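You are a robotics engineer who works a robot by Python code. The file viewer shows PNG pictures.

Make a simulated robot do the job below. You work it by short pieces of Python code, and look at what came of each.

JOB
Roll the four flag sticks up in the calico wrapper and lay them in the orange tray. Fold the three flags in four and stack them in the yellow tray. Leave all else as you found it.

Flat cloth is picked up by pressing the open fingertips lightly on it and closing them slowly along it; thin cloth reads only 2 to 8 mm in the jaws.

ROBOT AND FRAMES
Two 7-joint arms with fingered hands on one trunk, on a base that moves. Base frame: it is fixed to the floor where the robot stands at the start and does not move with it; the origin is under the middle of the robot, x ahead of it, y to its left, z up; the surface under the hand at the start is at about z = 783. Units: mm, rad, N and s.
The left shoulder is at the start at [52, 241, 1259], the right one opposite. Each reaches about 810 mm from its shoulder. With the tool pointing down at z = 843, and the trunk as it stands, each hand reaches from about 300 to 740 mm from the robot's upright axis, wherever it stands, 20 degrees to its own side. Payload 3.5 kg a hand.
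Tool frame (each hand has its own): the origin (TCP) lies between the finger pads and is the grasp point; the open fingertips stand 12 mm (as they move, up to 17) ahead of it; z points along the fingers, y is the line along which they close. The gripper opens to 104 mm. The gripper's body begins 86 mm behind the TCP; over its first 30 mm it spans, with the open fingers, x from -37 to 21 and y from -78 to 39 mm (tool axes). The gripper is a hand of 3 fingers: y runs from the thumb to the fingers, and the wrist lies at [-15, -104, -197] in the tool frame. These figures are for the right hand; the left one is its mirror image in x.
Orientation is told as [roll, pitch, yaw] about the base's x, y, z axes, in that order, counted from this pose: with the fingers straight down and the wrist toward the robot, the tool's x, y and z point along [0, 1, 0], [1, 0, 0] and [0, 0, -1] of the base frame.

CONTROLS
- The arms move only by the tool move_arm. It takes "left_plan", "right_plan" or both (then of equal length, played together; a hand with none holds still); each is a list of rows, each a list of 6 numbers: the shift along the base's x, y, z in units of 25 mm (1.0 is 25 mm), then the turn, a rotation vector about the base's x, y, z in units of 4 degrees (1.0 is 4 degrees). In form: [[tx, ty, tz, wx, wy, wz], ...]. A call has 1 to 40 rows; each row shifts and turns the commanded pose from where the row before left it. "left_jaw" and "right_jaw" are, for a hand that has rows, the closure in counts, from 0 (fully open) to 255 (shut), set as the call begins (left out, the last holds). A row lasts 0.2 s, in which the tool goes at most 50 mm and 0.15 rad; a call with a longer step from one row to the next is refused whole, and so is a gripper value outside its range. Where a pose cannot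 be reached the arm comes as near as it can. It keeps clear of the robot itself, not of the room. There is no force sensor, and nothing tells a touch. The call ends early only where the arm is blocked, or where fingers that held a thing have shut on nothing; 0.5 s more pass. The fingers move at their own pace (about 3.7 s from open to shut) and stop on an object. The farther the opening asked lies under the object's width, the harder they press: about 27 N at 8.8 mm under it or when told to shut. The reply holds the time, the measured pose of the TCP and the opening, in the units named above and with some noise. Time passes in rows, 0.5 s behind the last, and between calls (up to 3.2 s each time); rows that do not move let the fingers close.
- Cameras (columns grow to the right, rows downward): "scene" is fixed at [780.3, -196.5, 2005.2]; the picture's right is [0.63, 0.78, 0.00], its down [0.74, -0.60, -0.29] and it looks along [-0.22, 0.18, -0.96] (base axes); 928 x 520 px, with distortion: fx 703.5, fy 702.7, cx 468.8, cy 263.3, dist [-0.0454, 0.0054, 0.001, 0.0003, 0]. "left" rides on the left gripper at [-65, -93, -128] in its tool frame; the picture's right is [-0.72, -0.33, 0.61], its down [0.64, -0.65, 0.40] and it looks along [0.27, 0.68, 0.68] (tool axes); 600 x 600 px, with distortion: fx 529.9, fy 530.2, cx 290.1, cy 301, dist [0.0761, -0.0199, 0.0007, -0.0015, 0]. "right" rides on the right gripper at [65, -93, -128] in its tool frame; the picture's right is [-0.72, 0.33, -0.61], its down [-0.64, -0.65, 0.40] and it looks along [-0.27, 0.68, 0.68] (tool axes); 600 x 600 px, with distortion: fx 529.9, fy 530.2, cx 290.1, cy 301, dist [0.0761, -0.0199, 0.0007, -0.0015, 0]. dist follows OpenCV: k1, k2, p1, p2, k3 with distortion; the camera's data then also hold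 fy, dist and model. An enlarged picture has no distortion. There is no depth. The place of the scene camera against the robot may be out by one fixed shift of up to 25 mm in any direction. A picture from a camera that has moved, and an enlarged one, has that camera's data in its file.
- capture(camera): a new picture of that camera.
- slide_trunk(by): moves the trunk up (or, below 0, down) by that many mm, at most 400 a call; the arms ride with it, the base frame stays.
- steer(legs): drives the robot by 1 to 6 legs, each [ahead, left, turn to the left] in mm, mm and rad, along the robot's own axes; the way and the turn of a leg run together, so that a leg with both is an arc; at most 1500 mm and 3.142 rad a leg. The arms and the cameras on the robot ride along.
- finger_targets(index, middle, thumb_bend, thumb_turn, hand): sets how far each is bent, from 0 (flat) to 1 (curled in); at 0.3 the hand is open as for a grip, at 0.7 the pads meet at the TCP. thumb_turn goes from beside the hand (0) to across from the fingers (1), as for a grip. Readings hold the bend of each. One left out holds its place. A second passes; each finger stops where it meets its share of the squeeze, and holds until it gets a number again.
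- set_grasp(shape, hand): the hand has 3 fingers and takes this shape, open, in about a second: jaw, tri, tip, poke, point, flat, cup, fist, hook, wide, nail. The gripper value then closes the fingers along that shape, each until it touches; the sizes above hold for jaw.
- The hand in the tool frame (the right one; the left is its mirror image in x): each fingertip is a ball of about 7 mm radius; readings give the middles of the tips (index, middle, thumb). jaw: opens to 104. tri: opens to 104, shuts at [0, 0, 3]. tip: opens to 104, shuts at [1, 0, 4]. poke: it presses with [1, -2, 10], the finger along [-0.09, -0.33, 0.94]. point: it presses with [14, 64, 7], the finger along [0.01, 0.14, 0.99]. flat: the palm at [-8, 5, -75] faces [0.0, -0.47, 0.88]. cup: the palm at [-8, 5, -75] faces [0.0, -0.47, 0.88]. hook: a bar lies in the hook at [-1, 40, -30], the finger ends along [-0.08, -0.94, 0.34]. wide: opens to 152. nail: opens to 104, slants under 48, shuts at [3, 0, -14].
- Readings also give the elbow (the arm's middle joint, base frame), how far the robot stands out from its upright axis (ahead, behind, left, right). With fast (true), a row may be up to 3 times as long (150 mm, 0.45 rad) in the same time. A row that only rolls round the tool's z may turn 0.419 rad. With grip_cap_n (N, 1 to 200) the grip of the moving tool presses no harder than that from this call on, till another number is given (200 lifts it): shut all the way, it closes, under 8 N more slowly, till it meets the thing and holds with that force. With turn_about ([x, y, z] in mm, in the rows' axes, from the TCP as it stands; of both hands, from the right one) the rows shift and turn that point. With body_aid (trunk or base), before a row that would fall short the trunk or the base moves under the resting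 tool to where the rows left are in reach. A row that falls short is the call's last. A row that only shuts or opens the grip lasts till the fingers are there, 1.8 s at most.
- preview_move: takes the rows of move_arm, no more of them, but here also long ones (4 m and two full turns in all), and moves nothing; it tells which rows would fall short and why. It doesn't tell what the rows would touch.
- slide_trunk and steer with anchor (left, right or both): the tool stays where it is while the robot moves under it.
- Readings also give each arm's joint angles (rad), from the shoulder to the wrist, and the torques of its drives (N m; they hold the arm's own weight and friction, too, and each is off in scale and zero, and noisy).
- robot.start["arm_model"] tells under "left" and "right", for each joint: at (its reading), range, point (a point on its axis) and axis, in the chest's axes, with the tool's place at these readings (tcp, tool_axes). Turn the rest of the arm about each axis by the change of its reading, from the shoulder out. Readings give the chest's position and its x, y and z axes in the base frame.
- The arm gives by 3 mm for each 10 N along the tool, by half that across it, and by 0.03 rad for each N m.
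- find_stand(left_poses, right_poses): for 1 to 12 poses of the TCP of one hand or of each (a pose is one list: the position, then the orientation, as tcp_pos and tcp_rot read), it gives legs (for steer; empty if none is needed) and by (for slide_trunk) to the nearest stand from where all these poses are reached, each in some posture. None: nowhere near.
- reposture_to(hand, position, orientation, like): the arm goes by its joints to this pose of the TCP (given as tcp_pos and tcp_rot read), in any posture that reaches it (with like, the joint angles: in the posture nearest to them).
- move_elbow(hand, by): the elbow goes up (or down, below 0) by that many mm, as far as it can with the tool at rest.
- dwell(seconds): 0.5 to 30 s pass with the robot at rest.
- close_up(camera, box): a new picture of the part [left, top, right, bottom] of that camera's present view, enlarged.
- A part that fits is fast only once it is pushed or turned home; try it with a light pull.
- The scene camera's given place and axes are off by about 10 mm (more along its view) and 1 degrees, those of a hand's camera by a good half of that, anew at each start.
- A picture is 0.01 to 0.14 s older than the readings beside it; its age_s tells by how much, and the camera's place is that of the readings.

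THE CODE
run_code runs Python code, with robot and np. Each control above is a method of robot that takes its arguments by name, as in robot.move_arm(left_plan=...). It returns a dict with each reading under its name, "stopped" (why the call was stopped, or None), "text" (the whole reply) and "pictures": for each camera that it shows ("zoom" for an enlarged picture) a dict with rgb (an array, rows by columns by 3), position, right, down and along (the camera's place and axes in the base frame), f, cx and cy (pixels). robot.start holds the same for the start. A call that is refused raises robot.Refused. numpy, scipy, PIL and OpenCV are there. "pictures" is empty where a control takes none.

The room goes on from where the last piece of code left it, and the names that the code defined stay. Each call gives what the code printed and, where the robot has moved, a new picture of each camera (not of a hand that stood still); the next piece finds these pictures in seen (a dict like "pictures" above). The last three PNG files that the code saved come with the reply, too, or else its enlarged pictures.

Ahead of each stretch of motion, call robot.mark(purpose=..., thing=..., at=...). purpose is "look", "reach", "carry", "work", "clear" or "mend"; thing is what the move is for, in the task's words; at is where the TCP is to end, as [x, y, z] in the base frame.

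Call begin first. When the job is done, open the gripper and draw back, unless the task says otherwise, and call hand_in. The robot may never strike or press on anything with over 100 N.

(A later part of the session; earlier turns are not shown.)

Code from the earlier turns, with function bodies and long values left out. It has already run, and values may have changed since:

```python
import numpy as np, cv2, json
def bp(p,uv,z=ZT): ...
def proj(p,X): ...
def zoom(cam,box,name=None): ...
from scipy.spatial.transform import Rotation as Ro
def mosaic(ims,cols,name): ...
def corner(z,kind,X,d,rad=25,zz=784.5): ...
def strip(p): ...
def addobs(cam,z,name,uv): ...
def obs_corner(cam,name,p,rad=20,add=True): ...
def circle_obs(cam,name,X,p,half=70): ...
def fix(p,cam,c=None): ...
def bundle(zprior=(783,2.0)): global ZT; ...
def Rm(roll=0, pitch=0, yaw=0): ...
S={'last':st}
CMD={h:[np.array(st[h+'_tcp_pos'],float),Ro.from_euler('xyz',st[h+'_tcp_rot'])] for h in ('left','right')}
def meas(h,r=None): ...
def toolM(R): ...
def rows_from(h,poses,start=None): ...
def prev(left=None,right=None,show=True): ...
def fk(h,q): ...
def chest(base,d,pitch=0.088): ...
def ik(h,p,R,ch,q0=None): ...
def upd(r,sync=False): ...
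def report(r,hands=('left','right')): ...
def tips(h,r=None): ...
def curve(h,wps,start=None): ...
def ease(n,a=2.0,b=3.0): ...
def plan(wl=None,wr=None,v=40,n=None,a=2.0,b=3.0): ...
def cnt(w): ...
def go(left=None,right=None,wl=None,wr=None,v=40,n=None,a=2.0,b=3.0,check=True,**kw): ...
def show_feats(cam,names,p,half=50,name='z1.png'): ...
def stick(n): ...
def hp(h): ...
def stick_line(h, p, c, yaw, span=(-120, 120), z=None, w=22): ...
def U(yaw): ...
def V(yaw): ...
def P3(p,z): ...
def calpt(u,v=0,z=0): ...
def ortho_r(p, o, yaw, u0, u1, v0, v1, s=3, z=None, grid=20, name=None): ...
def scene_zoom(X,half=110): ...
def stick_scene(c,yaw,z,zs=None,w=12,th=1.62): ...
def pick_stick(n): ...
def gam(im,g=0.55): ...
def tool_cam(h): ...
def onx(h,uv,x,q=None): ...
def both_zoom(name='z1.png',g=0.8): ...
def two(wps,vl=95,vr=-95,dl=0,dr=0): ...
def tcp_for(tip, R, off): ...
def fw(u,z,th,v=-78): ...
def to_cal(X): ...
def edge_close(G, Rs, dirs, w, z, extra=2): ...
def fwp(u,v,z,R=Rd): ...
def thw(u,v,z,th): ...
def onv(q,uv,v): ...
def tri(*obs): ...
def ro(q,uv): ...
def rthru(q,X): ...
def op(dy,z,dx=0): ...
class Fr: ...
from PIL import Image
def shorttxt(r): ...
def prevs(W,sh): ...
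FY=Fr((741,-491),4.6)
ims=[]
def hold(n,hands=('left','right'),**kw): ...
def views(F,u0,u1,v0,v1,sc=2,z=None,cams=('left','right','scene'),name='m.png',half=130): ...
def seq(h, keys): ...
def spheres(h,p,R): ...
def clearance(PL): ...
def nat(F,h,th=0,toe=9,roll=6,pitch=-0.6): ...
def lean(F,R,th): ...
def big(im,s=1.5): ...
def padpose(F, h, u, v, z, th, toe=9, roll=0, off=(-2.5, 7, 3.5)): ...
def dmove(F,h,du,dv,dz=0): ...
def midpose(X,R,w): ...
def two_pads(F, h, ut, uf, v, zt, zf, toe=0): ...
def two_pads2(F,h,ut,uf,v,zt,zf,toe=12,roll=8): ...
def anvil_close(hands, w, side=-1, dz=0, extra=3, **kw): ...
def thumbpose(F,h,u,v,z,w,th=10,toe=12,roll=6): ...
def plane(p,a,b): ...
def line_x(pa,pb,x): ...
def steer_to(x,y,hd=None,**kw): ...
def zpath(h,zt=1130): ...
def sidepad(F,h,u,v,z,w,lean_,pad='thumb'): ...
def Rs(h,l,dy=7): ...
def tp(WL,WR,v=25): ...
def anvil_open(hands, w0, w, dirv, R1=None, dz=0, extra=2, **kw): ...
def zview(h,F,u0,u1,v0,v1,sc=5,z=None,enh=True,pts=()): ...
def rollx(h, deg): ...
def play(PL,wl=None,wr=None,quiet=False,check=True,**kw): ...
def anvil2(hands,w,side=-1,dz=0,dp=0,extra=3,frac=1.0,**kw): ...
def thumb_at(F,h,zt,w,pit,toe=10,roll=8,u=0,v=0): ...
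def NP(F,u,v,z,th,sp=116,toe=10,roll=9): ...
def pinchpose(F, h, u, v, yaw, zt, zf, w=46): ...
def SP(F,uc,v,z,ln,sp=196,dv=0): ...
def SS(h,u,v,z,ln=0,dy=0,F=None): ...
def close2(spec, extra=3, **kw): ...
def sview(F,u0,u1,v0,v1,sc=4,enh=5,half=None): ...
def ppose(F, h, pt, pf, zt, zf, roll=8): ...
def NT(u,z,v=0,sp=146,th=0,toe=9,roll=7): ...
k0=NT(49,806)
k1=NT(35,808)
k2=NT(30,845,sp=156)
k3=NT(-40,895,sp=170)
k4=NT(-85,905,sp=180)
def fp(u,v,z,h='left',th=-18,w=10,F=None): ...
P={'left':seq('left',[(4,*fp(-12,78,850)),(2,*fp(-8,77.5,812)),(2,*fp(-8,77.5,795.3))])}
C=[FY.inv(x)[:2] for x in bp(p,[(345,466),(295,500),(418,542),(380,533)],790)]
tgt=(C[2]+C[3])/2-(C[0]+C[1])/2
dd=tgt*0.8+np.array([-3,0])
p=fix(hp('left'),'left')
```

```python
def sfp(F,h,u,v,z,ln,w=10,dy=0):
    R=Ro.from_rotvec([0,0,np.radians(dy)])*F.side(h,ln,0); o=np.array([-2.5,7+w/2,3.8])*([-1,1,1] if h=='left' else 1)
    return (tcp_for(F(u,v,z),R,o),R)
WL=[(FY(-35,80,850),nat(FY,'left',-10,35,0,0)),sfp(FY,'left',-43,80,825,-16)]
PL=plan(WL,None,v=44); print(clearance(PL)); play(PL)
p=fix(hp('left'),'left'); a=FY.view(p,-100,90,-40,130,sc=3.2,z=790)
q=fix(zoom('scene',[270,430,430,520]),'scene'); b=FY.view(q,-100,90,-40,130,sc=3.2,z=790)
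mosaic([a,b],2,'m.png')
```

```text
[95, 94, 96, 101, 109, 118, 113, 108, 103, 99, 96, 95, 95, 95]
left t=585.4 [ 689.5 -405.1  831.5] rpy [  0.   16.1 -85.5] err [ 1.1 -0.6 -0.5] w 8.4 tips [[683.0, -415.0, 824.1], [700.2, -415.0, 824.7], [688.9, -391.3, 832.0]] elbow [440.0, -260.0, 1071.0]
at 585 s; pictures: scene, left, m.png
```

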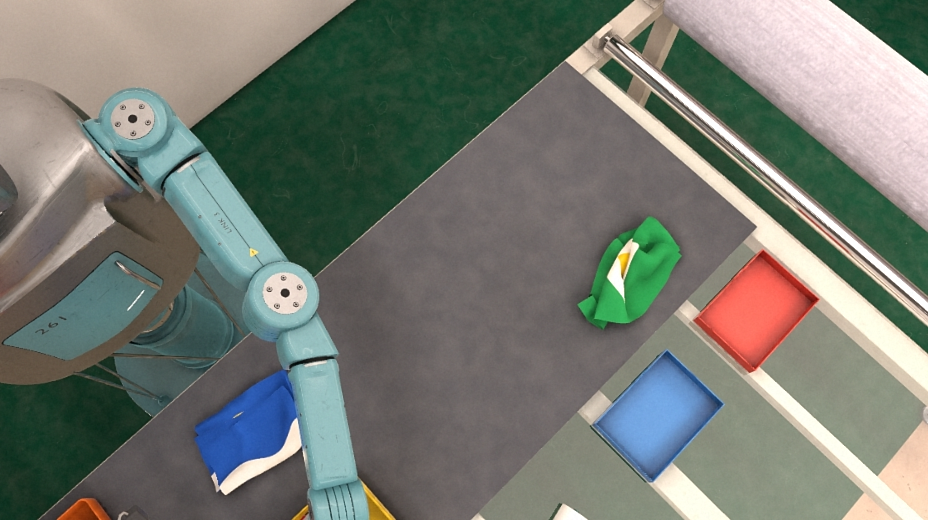

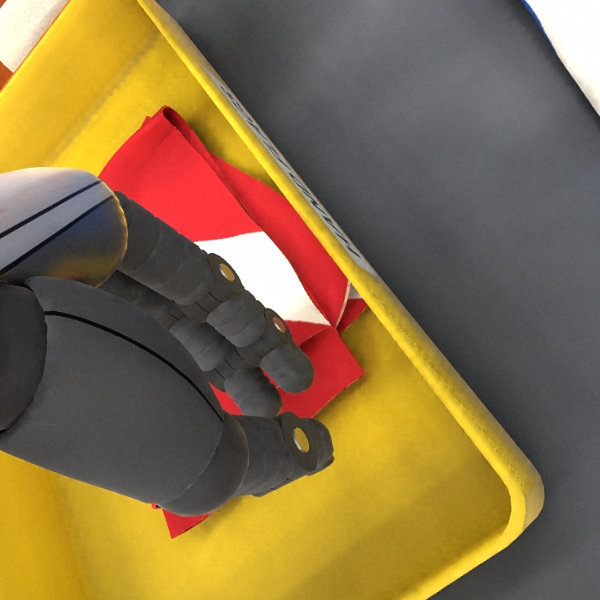

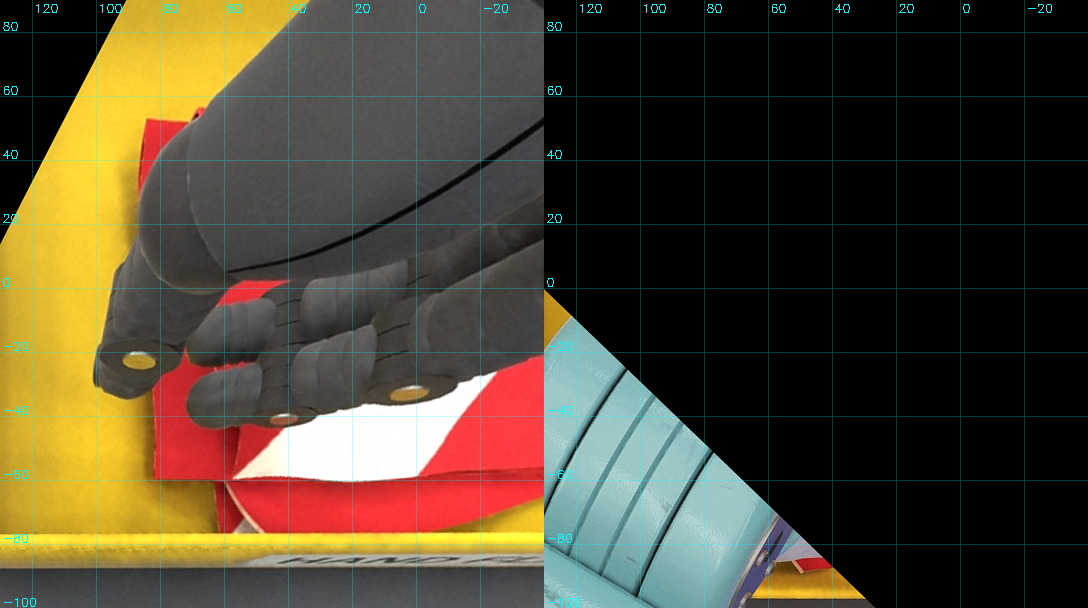

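```python
import inspect
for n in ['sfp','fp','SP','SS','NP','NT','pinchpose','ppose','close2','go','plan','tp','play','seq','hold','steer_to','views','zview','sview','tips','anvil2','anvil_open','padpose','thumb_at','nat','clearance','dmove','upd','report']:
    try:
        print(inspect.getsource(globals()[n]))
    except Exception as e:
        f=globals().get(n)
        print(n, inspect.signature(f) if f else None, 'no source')
```

```text
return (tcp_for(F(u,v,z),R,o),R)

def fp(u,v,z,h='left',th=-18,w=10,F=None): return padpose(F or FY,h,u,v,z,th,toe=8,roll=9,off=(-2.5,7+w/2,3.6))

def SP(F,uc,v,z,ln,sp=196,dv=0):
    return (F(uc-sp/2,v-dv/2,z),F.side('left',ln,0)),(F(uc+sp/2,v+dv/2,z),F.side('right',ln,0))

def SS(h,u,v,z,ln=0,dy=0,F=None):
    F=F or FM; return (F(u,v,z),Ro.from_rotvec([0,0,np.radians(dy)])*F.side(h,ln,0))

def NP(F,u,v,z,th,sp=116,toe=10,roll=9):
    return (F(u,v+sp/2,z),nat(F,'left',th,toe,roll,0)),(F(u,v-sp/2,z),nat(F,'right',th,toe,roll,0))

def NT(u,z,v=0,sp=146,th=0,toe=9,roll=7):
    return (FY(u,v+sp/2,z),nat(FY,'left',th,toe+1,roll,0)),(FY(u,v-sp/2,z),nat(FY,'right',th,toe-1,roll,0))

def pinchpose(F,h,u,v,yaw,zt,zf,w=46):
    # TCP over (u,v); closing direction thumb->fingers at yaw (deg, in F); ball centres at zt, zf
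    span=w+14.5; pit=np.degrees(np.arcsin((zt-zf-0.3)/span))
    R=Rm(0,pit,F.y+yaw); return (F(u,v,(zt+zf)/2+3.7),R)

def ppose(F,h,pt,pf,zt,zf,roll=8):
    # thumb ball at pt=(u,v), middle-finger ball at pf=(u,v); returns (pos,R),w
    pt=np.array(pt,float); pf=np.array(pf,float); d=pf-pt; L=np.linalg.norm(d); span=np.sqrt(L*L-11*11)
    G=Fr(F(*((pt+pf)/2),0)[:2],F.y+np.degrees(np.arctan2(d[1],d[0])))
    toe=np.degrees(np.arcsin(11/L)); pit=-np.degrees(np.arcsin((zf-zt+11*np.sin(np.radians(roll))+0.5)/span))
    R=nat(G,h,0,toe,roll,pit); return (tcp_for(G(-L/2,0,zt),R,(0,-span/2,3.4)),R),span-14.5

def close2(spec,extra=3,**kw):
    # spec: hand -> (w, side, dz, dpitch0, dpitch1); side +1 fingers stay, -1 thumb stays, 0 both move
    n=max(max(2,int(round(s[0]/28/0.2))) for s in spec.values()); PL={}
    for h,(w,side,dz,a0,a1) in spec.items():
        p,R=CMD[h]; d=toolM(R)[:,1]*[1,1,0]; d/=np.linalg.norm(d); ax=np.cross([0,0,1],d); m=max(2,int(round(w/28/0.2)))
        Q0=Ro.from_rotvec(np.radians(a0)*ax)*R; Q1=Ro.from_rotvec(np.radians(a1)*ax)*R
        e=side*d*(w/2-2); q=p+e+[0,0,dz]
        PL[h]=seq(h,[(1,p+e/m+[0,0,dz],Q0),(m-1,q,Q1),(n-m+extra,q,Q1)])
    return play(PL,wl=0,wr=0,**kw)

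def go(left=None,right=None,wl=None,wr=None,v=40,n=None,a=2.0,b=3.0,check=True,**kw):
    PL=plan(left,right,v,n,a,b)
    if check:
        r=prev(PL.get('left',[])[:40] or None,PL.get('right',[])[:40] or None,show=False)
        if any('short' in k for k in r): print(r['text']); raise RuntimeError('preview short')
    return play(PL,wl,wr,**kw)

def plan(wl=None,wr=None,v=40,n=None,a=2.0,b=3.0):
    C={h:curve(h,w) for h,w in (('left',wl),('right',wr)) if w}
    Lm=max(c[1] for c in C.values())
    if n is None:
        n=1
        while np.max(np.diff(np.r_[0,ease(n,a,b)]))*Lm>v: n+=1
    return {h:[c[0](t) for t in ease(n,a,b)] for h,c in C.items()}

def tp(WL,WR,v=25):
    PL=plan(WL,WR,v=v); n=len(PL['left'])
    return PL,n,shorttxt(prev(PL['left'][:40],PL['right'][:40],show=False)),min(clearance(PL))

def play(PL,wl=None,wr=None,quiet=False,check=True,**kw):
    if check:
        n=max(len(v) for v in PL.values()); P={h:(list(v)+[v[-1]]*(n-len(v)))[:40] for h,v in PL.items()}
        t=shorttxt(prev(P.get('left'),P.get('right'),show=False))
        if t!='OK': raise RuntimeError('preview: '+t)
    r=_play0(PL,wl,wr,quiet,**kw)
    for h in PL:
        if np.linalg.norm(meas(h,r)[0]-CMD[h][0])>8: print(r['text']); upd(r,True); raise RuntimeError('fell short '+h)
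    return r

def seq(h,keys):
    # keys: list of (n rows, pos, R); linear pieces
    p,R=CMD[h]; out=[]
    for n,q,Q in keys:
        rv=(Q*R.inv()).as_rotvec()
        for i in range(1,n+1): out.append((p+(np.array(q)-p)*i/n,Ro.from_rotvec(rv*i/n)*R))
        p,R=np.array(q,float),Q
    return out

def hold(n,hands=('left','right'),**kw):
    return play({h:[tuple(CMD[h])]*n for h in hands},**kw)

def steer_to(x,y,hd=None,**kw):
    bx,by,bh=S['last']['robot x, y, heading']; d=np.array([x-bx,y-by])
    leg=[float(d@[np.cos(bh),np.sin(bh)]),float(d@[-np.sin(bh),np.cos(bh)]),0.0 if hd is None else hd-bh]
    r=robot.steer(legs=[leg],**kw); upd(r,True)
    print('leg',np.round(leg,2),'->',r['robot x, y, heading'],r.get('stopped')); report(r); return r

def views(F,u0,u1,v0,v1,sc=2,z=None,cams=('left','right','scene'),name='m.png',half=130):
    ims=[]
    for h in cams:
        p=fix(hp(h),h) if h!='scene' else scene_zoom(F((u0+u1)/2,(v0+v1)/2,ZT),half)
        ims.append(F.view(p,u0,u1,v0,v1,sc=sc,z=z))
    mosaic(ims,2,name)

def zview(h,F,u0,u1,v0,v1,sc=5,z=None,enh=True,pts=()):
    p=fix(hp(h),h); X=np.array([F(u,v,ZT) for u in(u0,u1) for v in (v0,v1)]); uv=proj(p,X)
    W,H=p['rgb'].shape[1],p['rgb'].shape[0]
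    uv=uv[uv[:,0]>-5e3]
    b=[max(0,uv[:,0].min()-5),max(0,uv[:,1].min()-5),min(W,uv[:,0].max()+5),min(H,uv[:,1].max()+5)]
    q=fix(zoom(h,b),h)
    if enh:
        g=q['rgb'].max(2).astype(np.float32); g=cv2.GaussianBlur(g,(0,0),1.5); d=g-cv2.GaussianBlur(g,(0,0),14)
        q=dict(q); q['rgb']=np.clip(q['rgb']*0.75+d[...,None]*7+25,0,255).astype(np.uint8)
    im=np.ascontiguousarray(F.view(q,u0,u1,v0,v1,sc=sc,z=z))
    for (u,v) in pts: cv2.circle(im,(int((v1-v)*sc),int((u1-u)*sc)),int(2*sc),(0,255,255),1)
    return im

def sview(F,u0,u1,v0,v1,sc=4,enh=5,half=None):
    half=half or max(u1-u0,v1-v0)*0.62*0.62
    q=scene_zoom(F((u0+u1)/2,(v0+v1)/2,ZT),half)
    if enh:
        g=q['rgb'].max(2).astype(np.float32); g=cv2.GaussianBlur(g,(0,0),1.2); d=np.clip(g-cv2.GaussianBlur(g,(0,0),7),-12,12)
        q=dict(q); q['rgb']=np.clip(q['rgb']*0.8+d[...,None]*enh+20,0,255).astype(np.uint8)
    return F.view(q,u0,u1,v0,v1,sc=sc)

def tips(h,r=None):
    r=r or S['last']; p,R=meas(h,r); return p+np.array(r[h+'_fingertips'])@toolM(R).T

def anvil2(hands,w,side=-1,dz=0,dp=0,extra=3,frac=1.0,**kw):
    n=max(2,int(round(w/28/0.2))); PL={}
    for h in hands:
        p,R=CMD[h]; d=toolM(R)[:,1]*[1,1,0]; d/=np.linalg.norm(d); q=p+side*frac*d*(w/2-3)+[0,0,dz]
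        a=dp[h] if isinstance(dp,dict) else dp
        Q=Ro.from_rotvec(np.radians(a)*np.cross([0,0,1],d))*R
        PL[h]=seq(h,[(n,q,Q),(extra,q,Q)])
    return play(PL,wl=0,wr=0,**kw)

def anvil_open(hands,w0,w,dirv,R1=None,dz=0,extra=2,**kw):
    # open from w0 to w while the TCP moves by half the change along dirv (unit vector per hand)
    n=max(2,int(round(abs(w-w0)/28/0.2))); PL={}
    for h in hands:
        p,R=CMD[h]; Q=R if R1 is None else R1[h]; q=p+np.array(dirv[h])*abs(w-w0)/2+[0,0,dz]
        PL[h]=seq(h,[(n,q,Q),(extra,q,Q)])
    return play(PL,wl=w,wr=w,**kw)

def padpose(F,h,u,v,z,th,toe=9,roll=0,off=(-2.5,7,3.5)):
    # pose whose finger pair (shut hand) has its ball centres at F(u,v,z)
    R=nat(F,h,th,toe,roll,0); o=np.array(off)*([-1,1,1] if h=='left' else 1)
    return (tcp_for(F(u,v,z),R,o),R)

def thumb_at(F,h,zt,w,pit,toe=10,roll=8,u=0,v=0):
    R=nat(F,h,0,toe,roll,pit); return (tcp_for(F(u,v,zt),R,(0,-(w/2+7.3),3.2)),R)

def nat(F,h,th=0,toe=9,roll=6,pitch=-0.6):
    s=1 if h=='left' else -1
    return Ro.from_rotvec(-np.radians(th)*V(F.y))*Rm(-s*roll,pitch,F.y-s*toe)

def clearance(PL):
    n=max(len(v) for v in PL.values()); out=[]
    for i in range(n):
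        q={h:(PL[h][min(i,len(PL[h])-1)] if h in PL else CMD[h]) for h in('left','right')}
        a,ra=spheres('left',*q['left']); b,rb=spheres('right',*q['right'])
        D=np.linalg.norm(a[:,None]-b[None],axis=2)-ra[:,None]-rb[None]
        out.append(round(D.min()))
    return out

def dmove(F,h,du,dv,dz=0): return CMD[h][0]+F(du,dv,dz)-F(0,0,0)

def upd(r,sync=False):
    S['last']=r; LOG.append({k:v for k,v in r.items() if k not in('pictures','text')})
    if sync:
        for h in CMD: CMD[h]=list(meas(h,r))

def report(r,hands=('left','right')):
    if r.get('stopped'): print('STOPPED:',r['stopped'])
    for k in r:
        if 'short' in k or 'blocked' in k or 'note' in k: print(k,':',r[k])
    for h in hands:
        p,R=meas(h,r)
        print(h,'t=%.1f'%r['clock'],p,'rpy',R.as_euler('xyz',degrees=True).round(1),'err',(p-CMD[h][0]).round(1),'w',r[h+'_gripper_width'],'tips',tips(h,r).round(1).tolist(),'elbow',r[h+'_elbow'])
at 585 s; pictures: none, as the robot has not moved
```

```python
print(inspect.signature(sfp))
import PIL.Image as Im
p=robot.capture('scene')['pictures']['scene']
Im.fromarray(p['rgb']).resize((1392,780),Im.LANCZOS).save('s.png')
ims=[zview('left',FY,-110,110,-160,160,sc=3,z=790),sview(FY,-110,110,-160,160,sc=3)]
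mosaic(ims,2,'m.png')
q=hp('left'); Im.fromarray(q['rgb']).resize((900,900),Im.LANCZOS).save('l.png')
```

```text
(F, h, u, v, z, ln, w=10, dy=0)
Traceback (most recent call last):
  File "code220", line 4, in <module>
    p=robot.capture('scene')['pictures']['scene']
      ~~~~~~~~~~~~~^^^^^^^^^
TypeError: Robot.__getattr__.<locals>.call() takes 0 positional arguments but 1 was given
at 585 s; pictures: none, as the robot has not moved
```

```python
p=robot.capture(camera='scene')['pictures']['scene']
Im.fromarray(p['rgb']).resize((1392,780),Im.LANCZOS).save('s.png')
ims=[zview('left',FY,-110,110,-160,160,sc=3,z=790),sview(FY,-110,110,-160,160,sc=3)]
mosaic(ims,2,'m.png')
q=hp('left'); Im.fromarray(q['rgb']).resize((900,900),Im.LANCZOS).save('l.png')
```

```text
at 585 s; pictures: s.png, m.png, l.png
```

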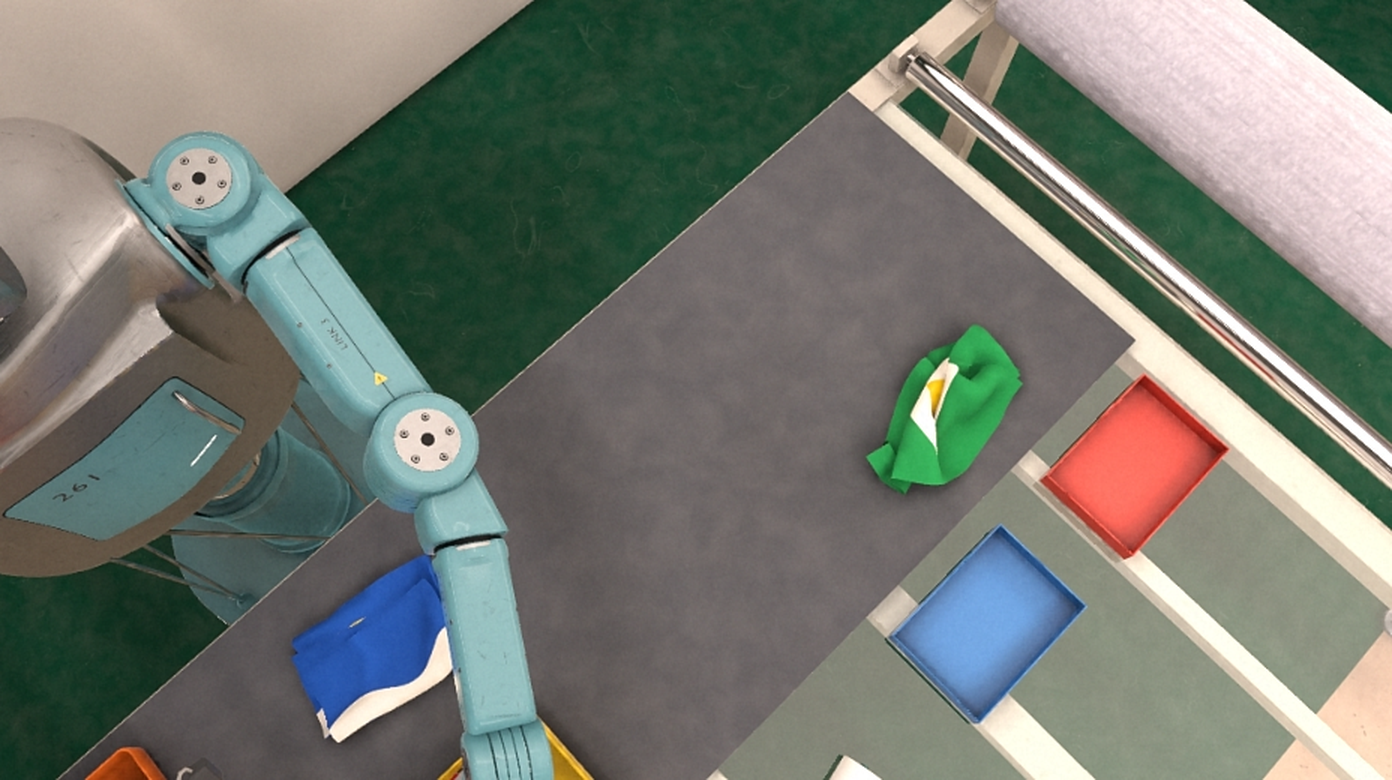

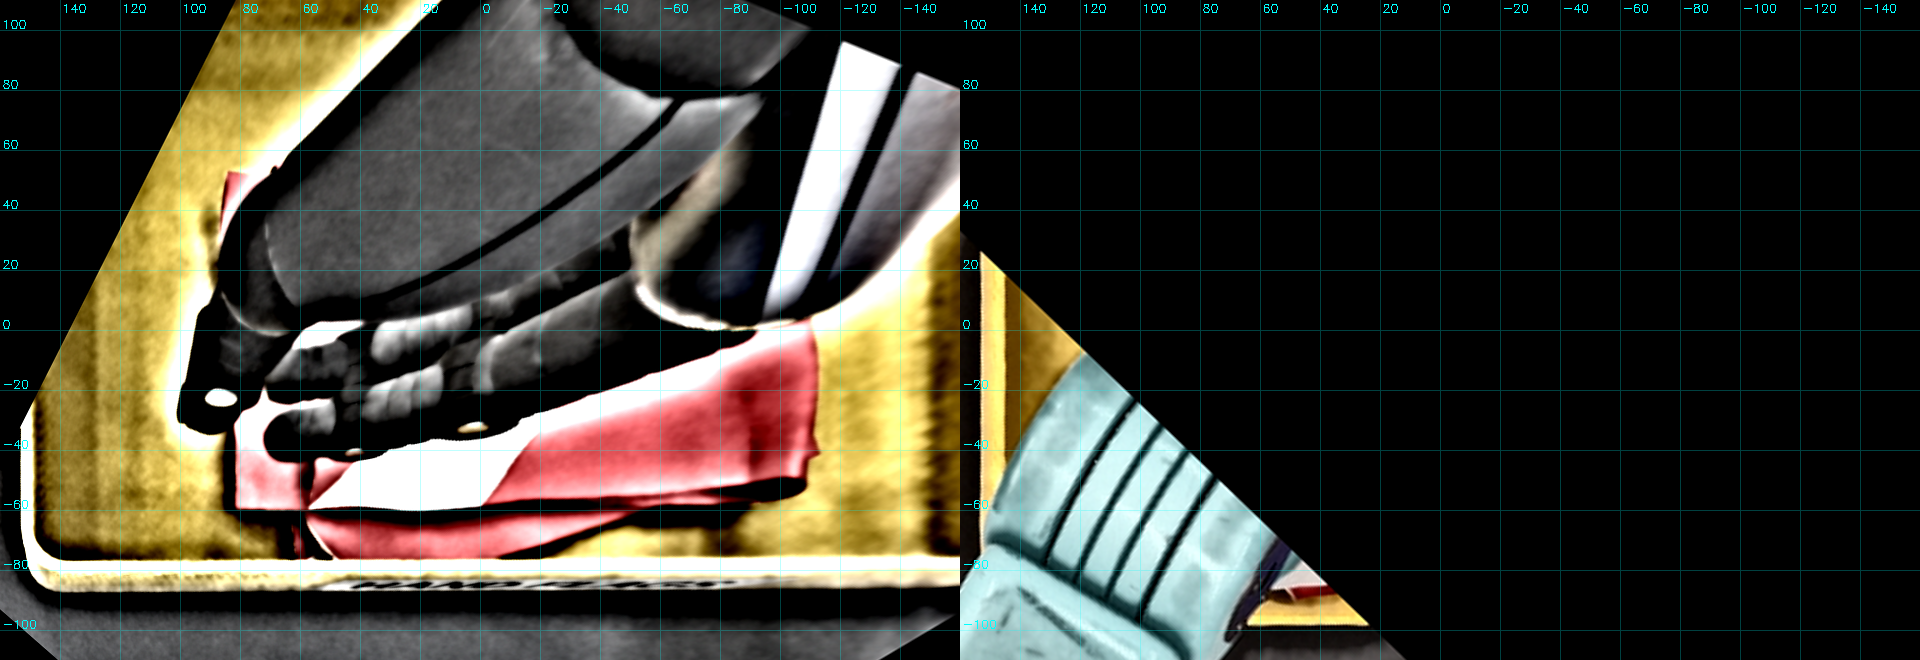

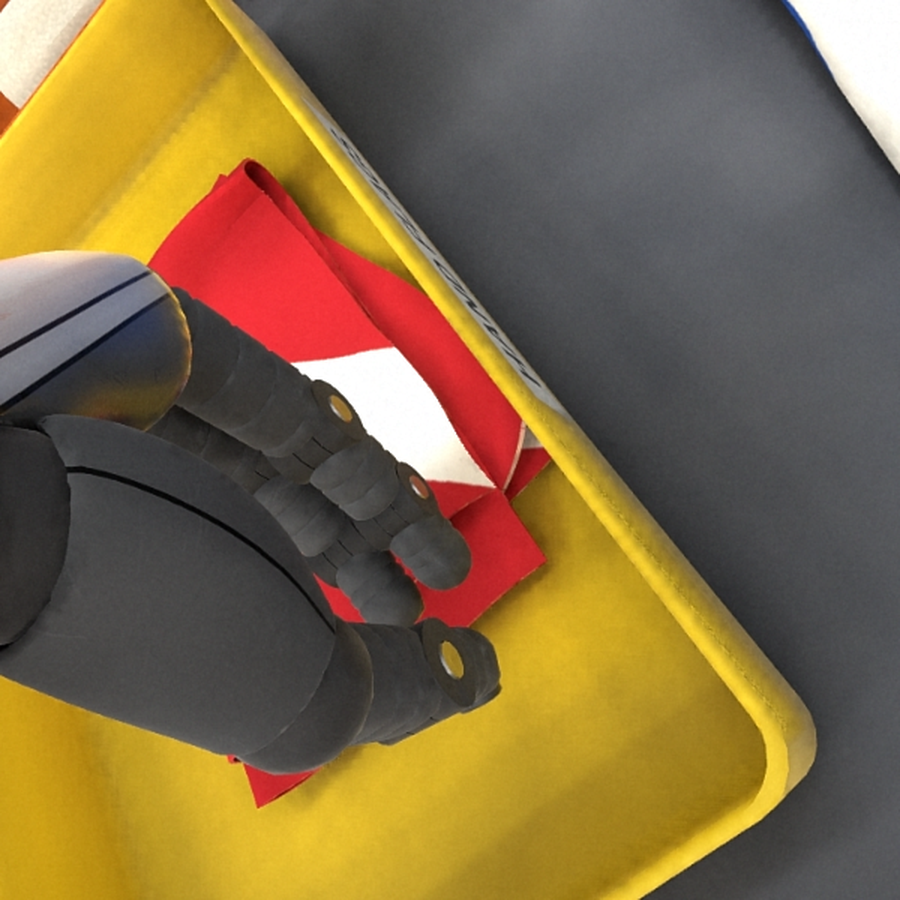

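```python
robot.mark(purpose='work',thing='red flag: square the corners',at=[float(x) for x in FY(-43,77,798)])
P=sfp(FY,'left',-43,76,794.2,-16)
print(P[0],CMD['left'][0])
r=go(left=[P],v=14)
print(r['left_fingertips'],[FY.inv(t).round(1) for t in tips('left')])
q=hp('left'); Im.fromarray(q['rgb']).resize((900,900),Im.LANCZOS).save('l.png')
```

```text
[ 688.71033905 -408.43992011  801.16044271] [ 688.38954335 -404.4528046   831.96044271]
left t=586.6 [ 689.8 -409.5  802.7] rpy [  0.1  15.9 -85.4] err [ 1.1 -1.1  1.5] w 8.4 tips [[684.6, -418.5, 795.4], [701.3, -418.1, 795.5], [689.2, -395.7, 803.2]] elbow [437.0, -279.0, 1062.0]
[[-5.9, 10.2, 4.7], [10.8, 11.1, 4.3], [0.5, -13.4, 3.3]] [array([-50.4,  76.8, 795.4]), array([-33.7,  75.8, 795.5]), array([-44. ,  99.1, 803.2])]
at 587 s; pictures: scene, left, l.png
```

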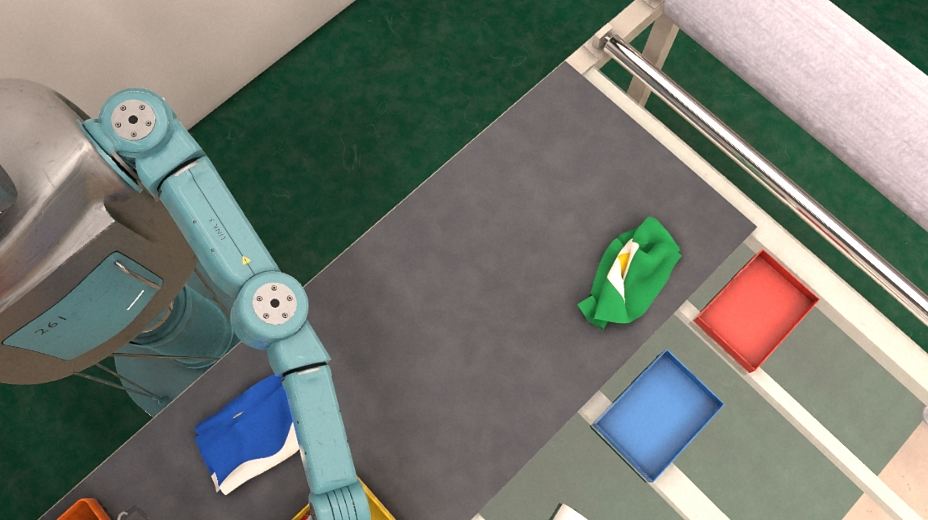

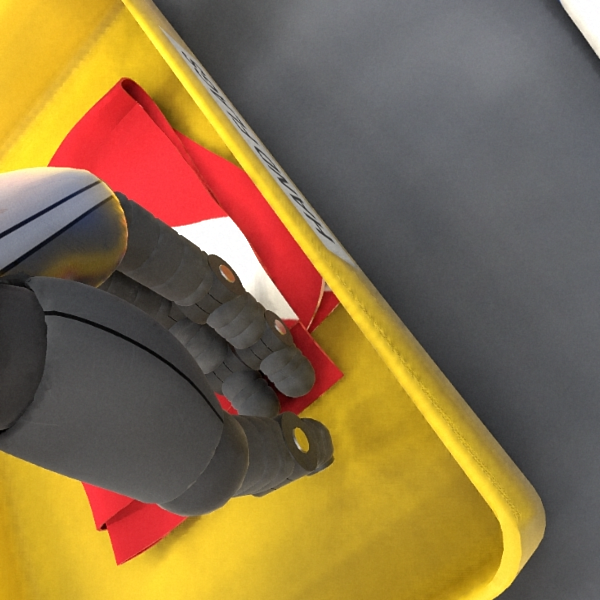

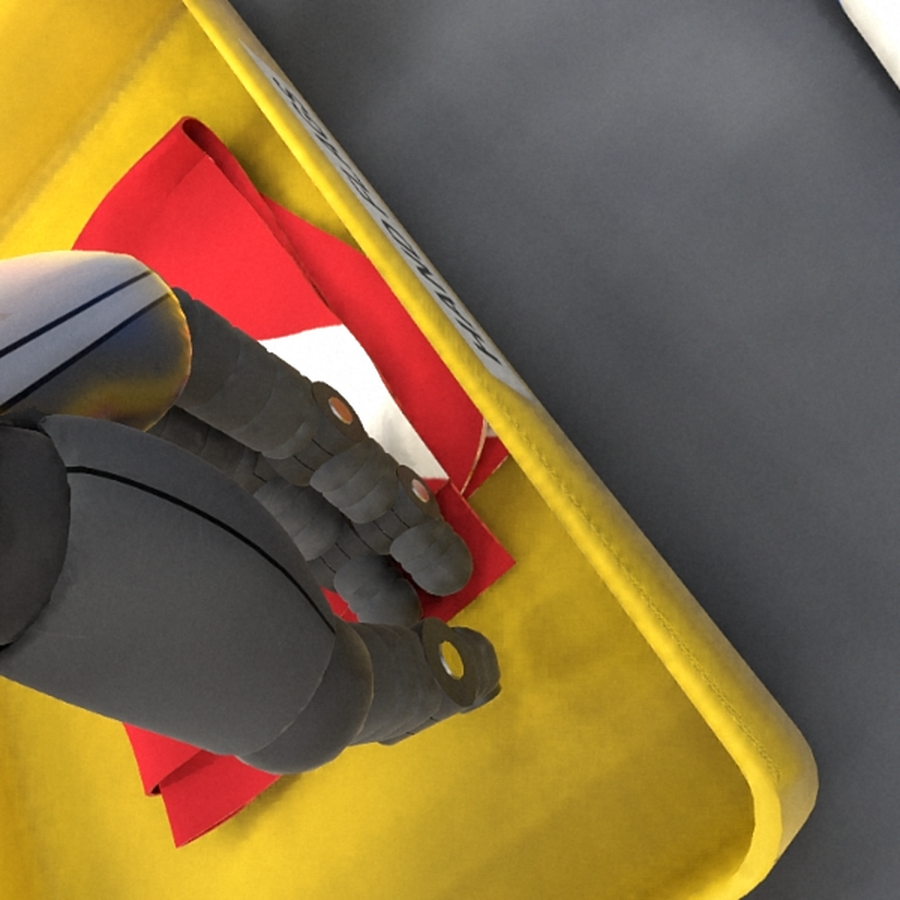

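```python
P=sfp(FY,'left',-58,66,793.9,-16)
r=go(left=[P],v=5)
print(r['left_fingertips'],[FY.inv(t).round(1) for t in tips('left')])
q=hp('left'); Im.fromarray(q['rgb']).resize((900,900),Im.LANCZOS).save('l.png')
ims=[zview('left',FY,-110,110,-160,160,sc=3,z=790,enh=False)]
mosaic(ims,1,'m.png')
```

```text
left t=588.6 [ 676.4 -420.9  803. ] rpy [  0.3  15.9 -85.4] err [ 1.8 -1.3  2.1] w 10.0 tips [[671.2, -433.1, 794.9], [688.4, -430.2, 796.1], [675.8, -407.1, 803.5]] elbow [436.0, -255.0, 1056.0]
[[-6.2, 13.5, 4.6], [11.2, 11.7, 3.9], [0.5, -13.4, 3.3]] [array([-64.9,  63.3, 794.9]), array([-47.5,  64.9, 796.1]), array([-58.3,  88.8, 803.5])]
at 589 s; pictures: scene, left, l.png, m.png
```

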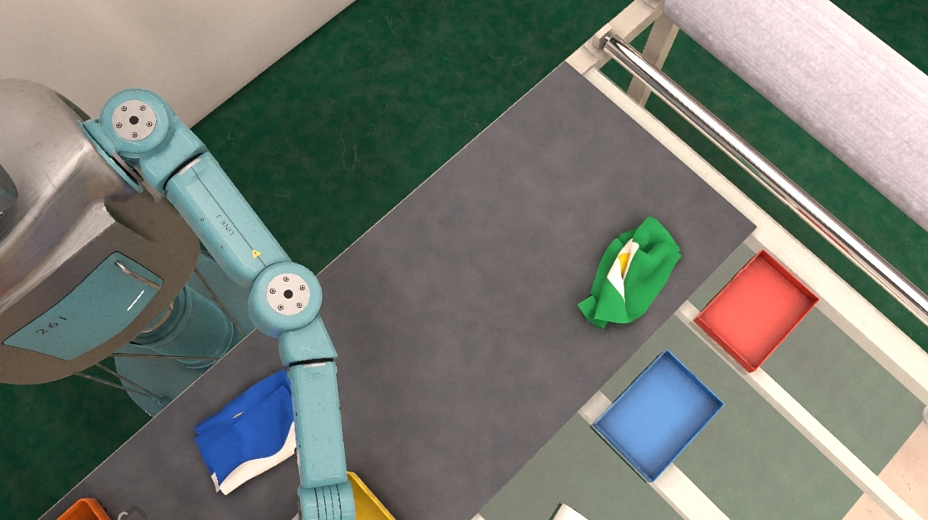

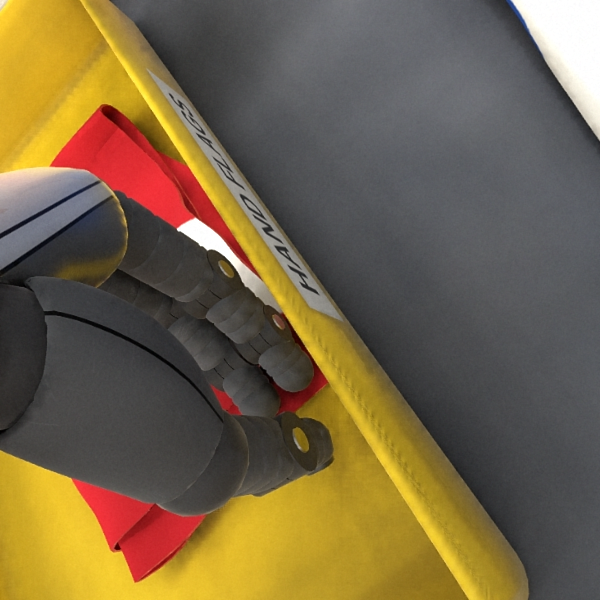

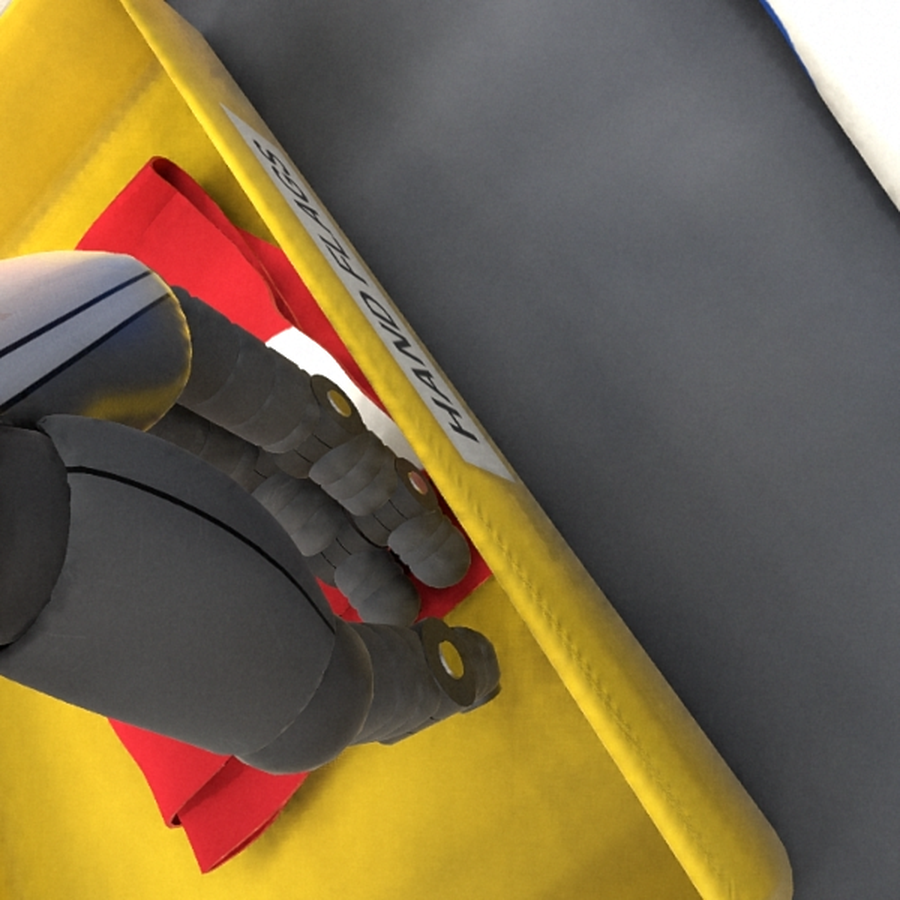

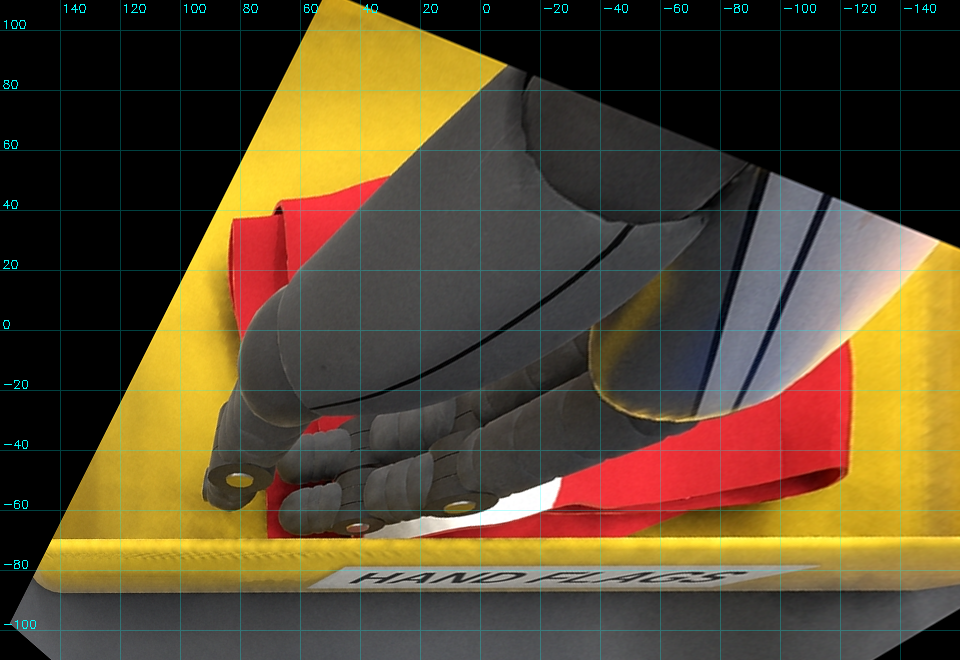

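```python
robot.mark(purpose='clear',thing='red flag',at=[float(x) for x in FY(10,75,850)])
P1=sfp(FY,'left',-58,66,812,-16); P2=sfp(FY,'left',10,75,845,-16)
r=go(left=[P1,P2],v=25)
q=hp('left'); Im.fromarray(q['rgb']).resize((900,900),Im.LANCZOS).save('l.png')
ims=[zview('left',FY,-110,110,-160,160,sc=3,z=790,enh=False),zview('right',FY,-110,110,-160,160,sc=3,z=790,enh=False)]
mosaic(ims,2,'m.png')
```

```text
left hand would fall short: row 4, 5, 6, 7 (row 4: the arm is stretched; short by 9.0 mm and 0.0 rad; the last pose is in reach with the trunk moved by -100.0 mm; with body_aid the robot looks for a place from which the rows are in reach)
left fingertips at the last pose, as now bent (base frame): [[737.0, -418.0, 845.0], [753.0, -416.0, 845.0], [741.0, -393.0, 853.0]]
Traceback (most recent call last):
  File "code224", line 4, in <module>
    r=go(left=[P1,P2],v=25)
  File "code9", line 63, in go
    if any('short' in k for k in r): print(r['text']); raise RuntimeError('preview short')
                                                       ^^^^^^^^^^^^^^^^^^^^^^^^^^^^^^^^^^^
RuntimeError: preview short
at 589 s; pictures: scene
```

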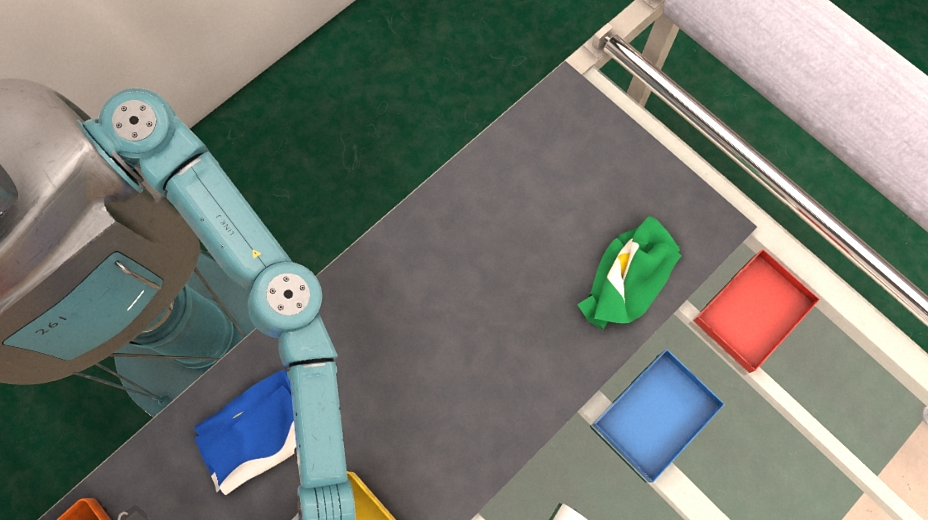

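```python
P1=sfp(FY,'left',-58,66,812,-16); P2=sfp(FY,'left',-25,75,860,-16)
robot.mark(purpose='clear',thing='red flag',at=[float(x) for x in P2[0]])
r=go(left=[P1,P2],v=25)
q=hp('left'); Im.fromarray(q['rgb']).resize((900,900),Im.LANCZOS).save('l.png')
ims=[zview('left',FY,-110,110,-160,160,sc=3,z=790,enh=False),zview('right',FY,-110,110,-160,160,sc=3,z=790,enh=False)]
mosaic(ims,2,'m.png')
```

```text
left t=590.8 [ 705.5 -408.   866.4] rpy [  0.1  16.  -85.4] err [-1.2 -0.  -0.6] w 8.4 tips [[700.4, -420.1, 858.4], [717.5, -417.2, 859.5], [704.9, -394.2, 866.9]] elbow [442.0, -313.0, 1110.0]
at 591 s; pictures: scene, left, l.png, m.png
```

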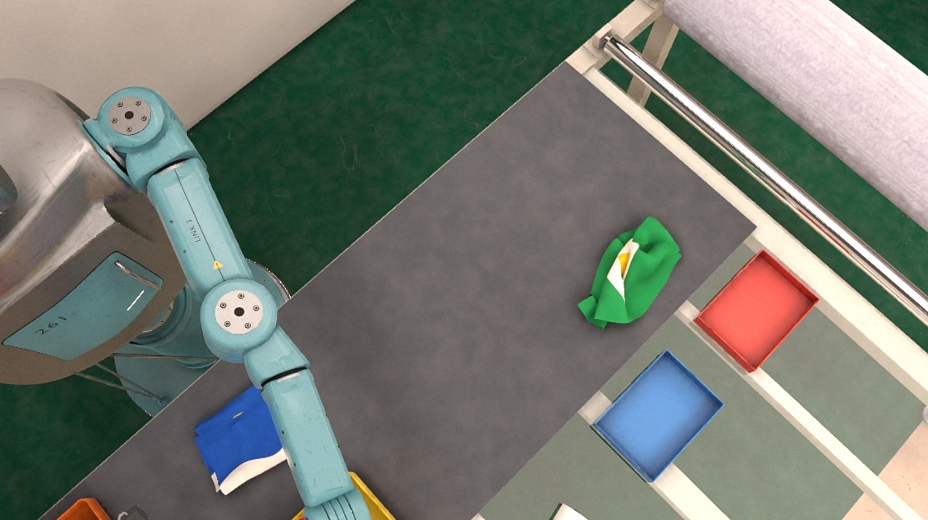

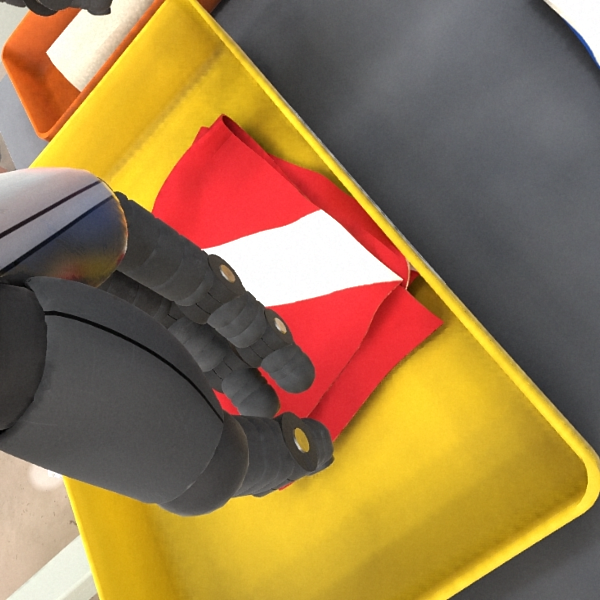

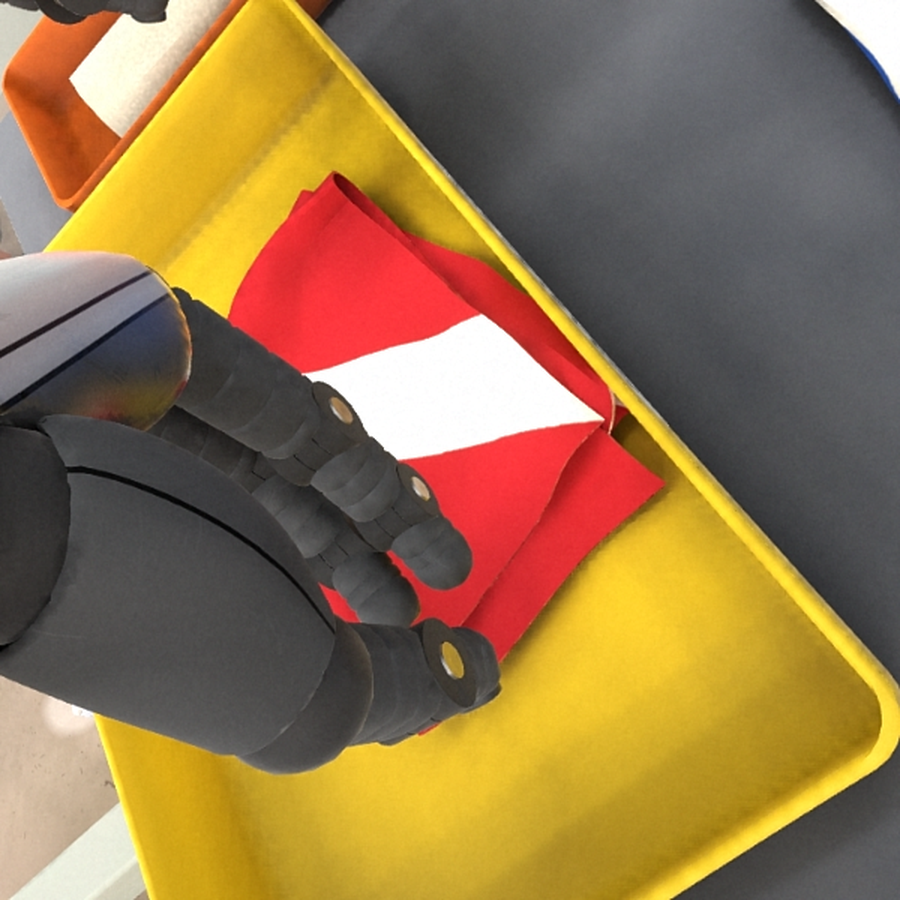

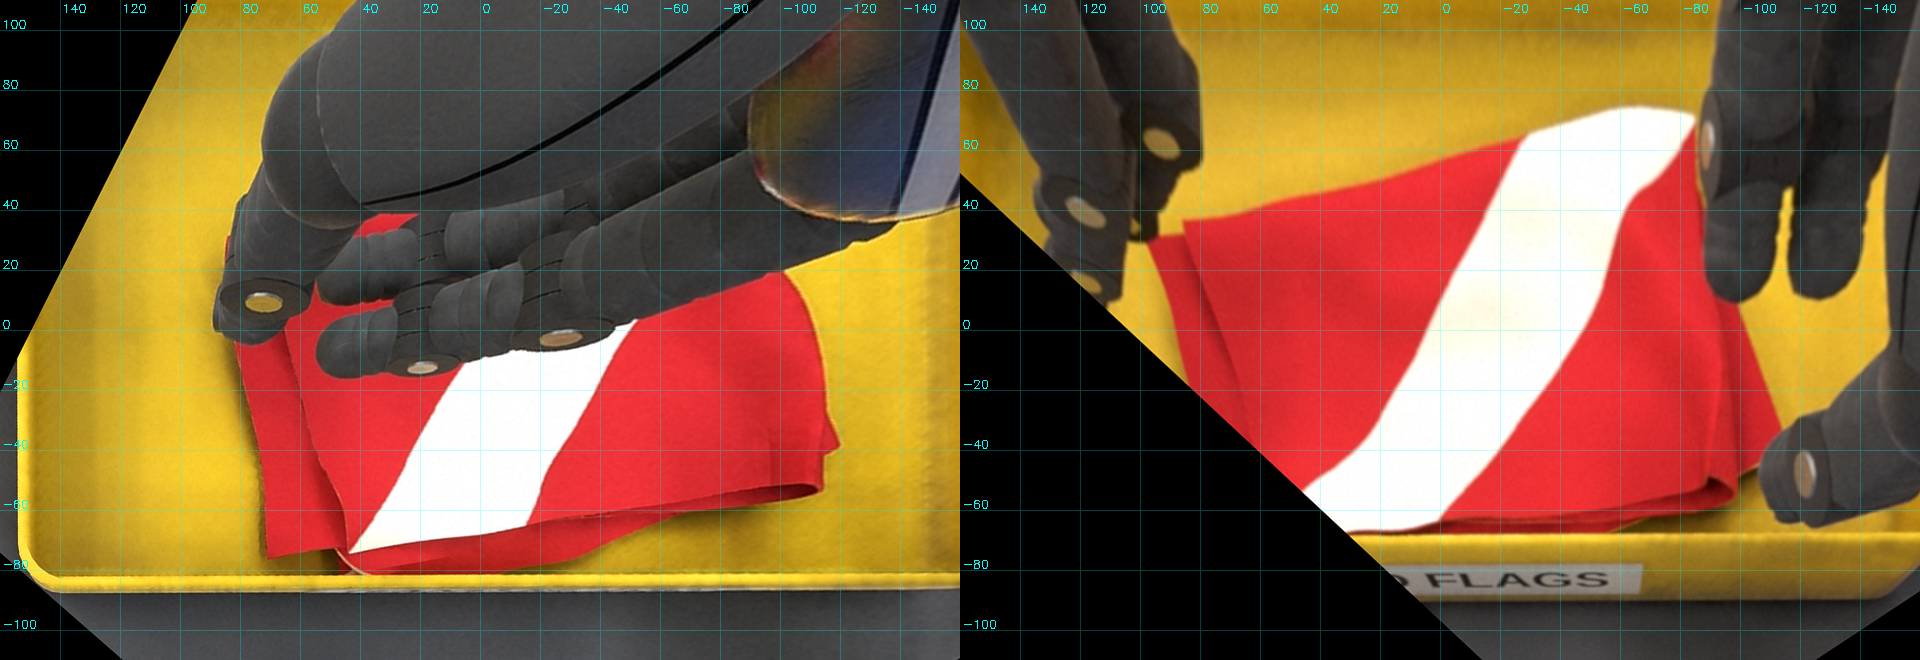

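```python
for (u,v) in [(-48,25),(-22,40),(-18,42),(-10,85),(-20,85)]:
    for ln in (-16,-22):
        P=sfp(FY,'left',u,v,796,ln)
        PL=plan([P],None,v=30)
        print(u,v,ln,shorttxt(prev(PL['left'],None,show=False)),min(clearance(PL)))
print(S['last']['left_fingertips'],S['last']['right_fingertips'])
b=proj(fix(hp('left'),'left'),np.array([FY(-80,50,790)]))[0]
q=zoom('left',[b[0]-60,b[1]-60,b[0]+60,b[1]+60]); Im.fromarray(q['rgb']).save('z.png')
```

```text
-48 25 -16 left hand would fall short: row 3 (row 3: the arm is stretched; short by 5.0 mm and 0.0 rad; the last pose is in reach with the trunk moved by -100.0 mm; with body_aid the robot looks for a place from which the rows are in reach) 43
-48 25 -22 left hand would fall short: row 1, 3 (row 1: the arm is stretched; short by 8.0 mm and 0.017 rad; the last pose is in reach with the trunk moved by -150.0 mm; with body_aid the robot looks for a place from which the rows are in re 34
-22 40 -16 left hand would fall short: row 1, 2, 3, 4 (row 1: the arm is stretched; short by 8.0 mm and 0.0 rad; the last pose is in reach with the trunk moved by -150.0 mm; with body_aid the robot looks for a place from which the rows are i 65
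-22 40 -22 left hand would fall short: row 1, 2, 3, 4 (row 1: the arm is stretched; short by 8.0 mm and 0.017 rad; the last pose is in reach with the trunk moved by -200.0 mm; with body_aid the robot looks for a place from which the rows are 57
-18 42 -16 left hand would fall short: row 1, 2, 3, 4 (row 1: the arm is stretched; short by 8.0 mm and 0.0 rad; the last pose is in reach with the trunk moved by -150.0 mm; with body_aid the robot looks for a place from which the rows are i 68
-18 42 -22 left hand would fall short: row 1, 2, 3, 4 (row 1: the arm is stretched; short by 8.0 mm and 0.017 rad; the last pose is in reach with the trunk moved by -200.0 mm; with body_aid the robot looks for a place from which the rows are 60
-10 85 -16 left hand would fall short: row 1, 2, 3 (row 1: the arm is stretched; short by 10.0 mm and 0.0 rad; the last pose is in reach with the trunk moved by -150.0 mm; with body_aid the robot looks for a place from which the rows are in  90
-10 85 -22 left hand would fall short: row 1, 2, 3 (row 1: the arm is stretched; short by 10.0 mm and 0.017 rad; the last pose is in reach with the trunk moved by -200.0 mm; with body_aid the robot looks for a place from which the rows are i 89
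-20 85 -16 left hand would fall short: row 1, 2, 3 (row 1: the arm is stretched; short by 10.0 mm and 0.0 rad; the last pose is in reach with the trunk moved by -150.0 mm; with body_aid the robot looks for a place from which the rows are in  90
-20 85 -22 left hand would fall short: row 1, 2, 3 (row 1: the arm is stretched; short by 10.0 mm and 0.017 rad; the last pose is in reach with the trunk moved by -150.0 mm; with body_aid the robot looks for a place from which the rows are i 89
[[-6.1, 13.4, 4.5], [11.2, 11.7, 3.9], [0.5, -13.4, 3.3]] [[6.2, 20.5, 4.6], [-10.9, 19.9, 3.5], [-0.1, -20.9, 3.0]]
at 591 s; pictures: scene, z.png
```

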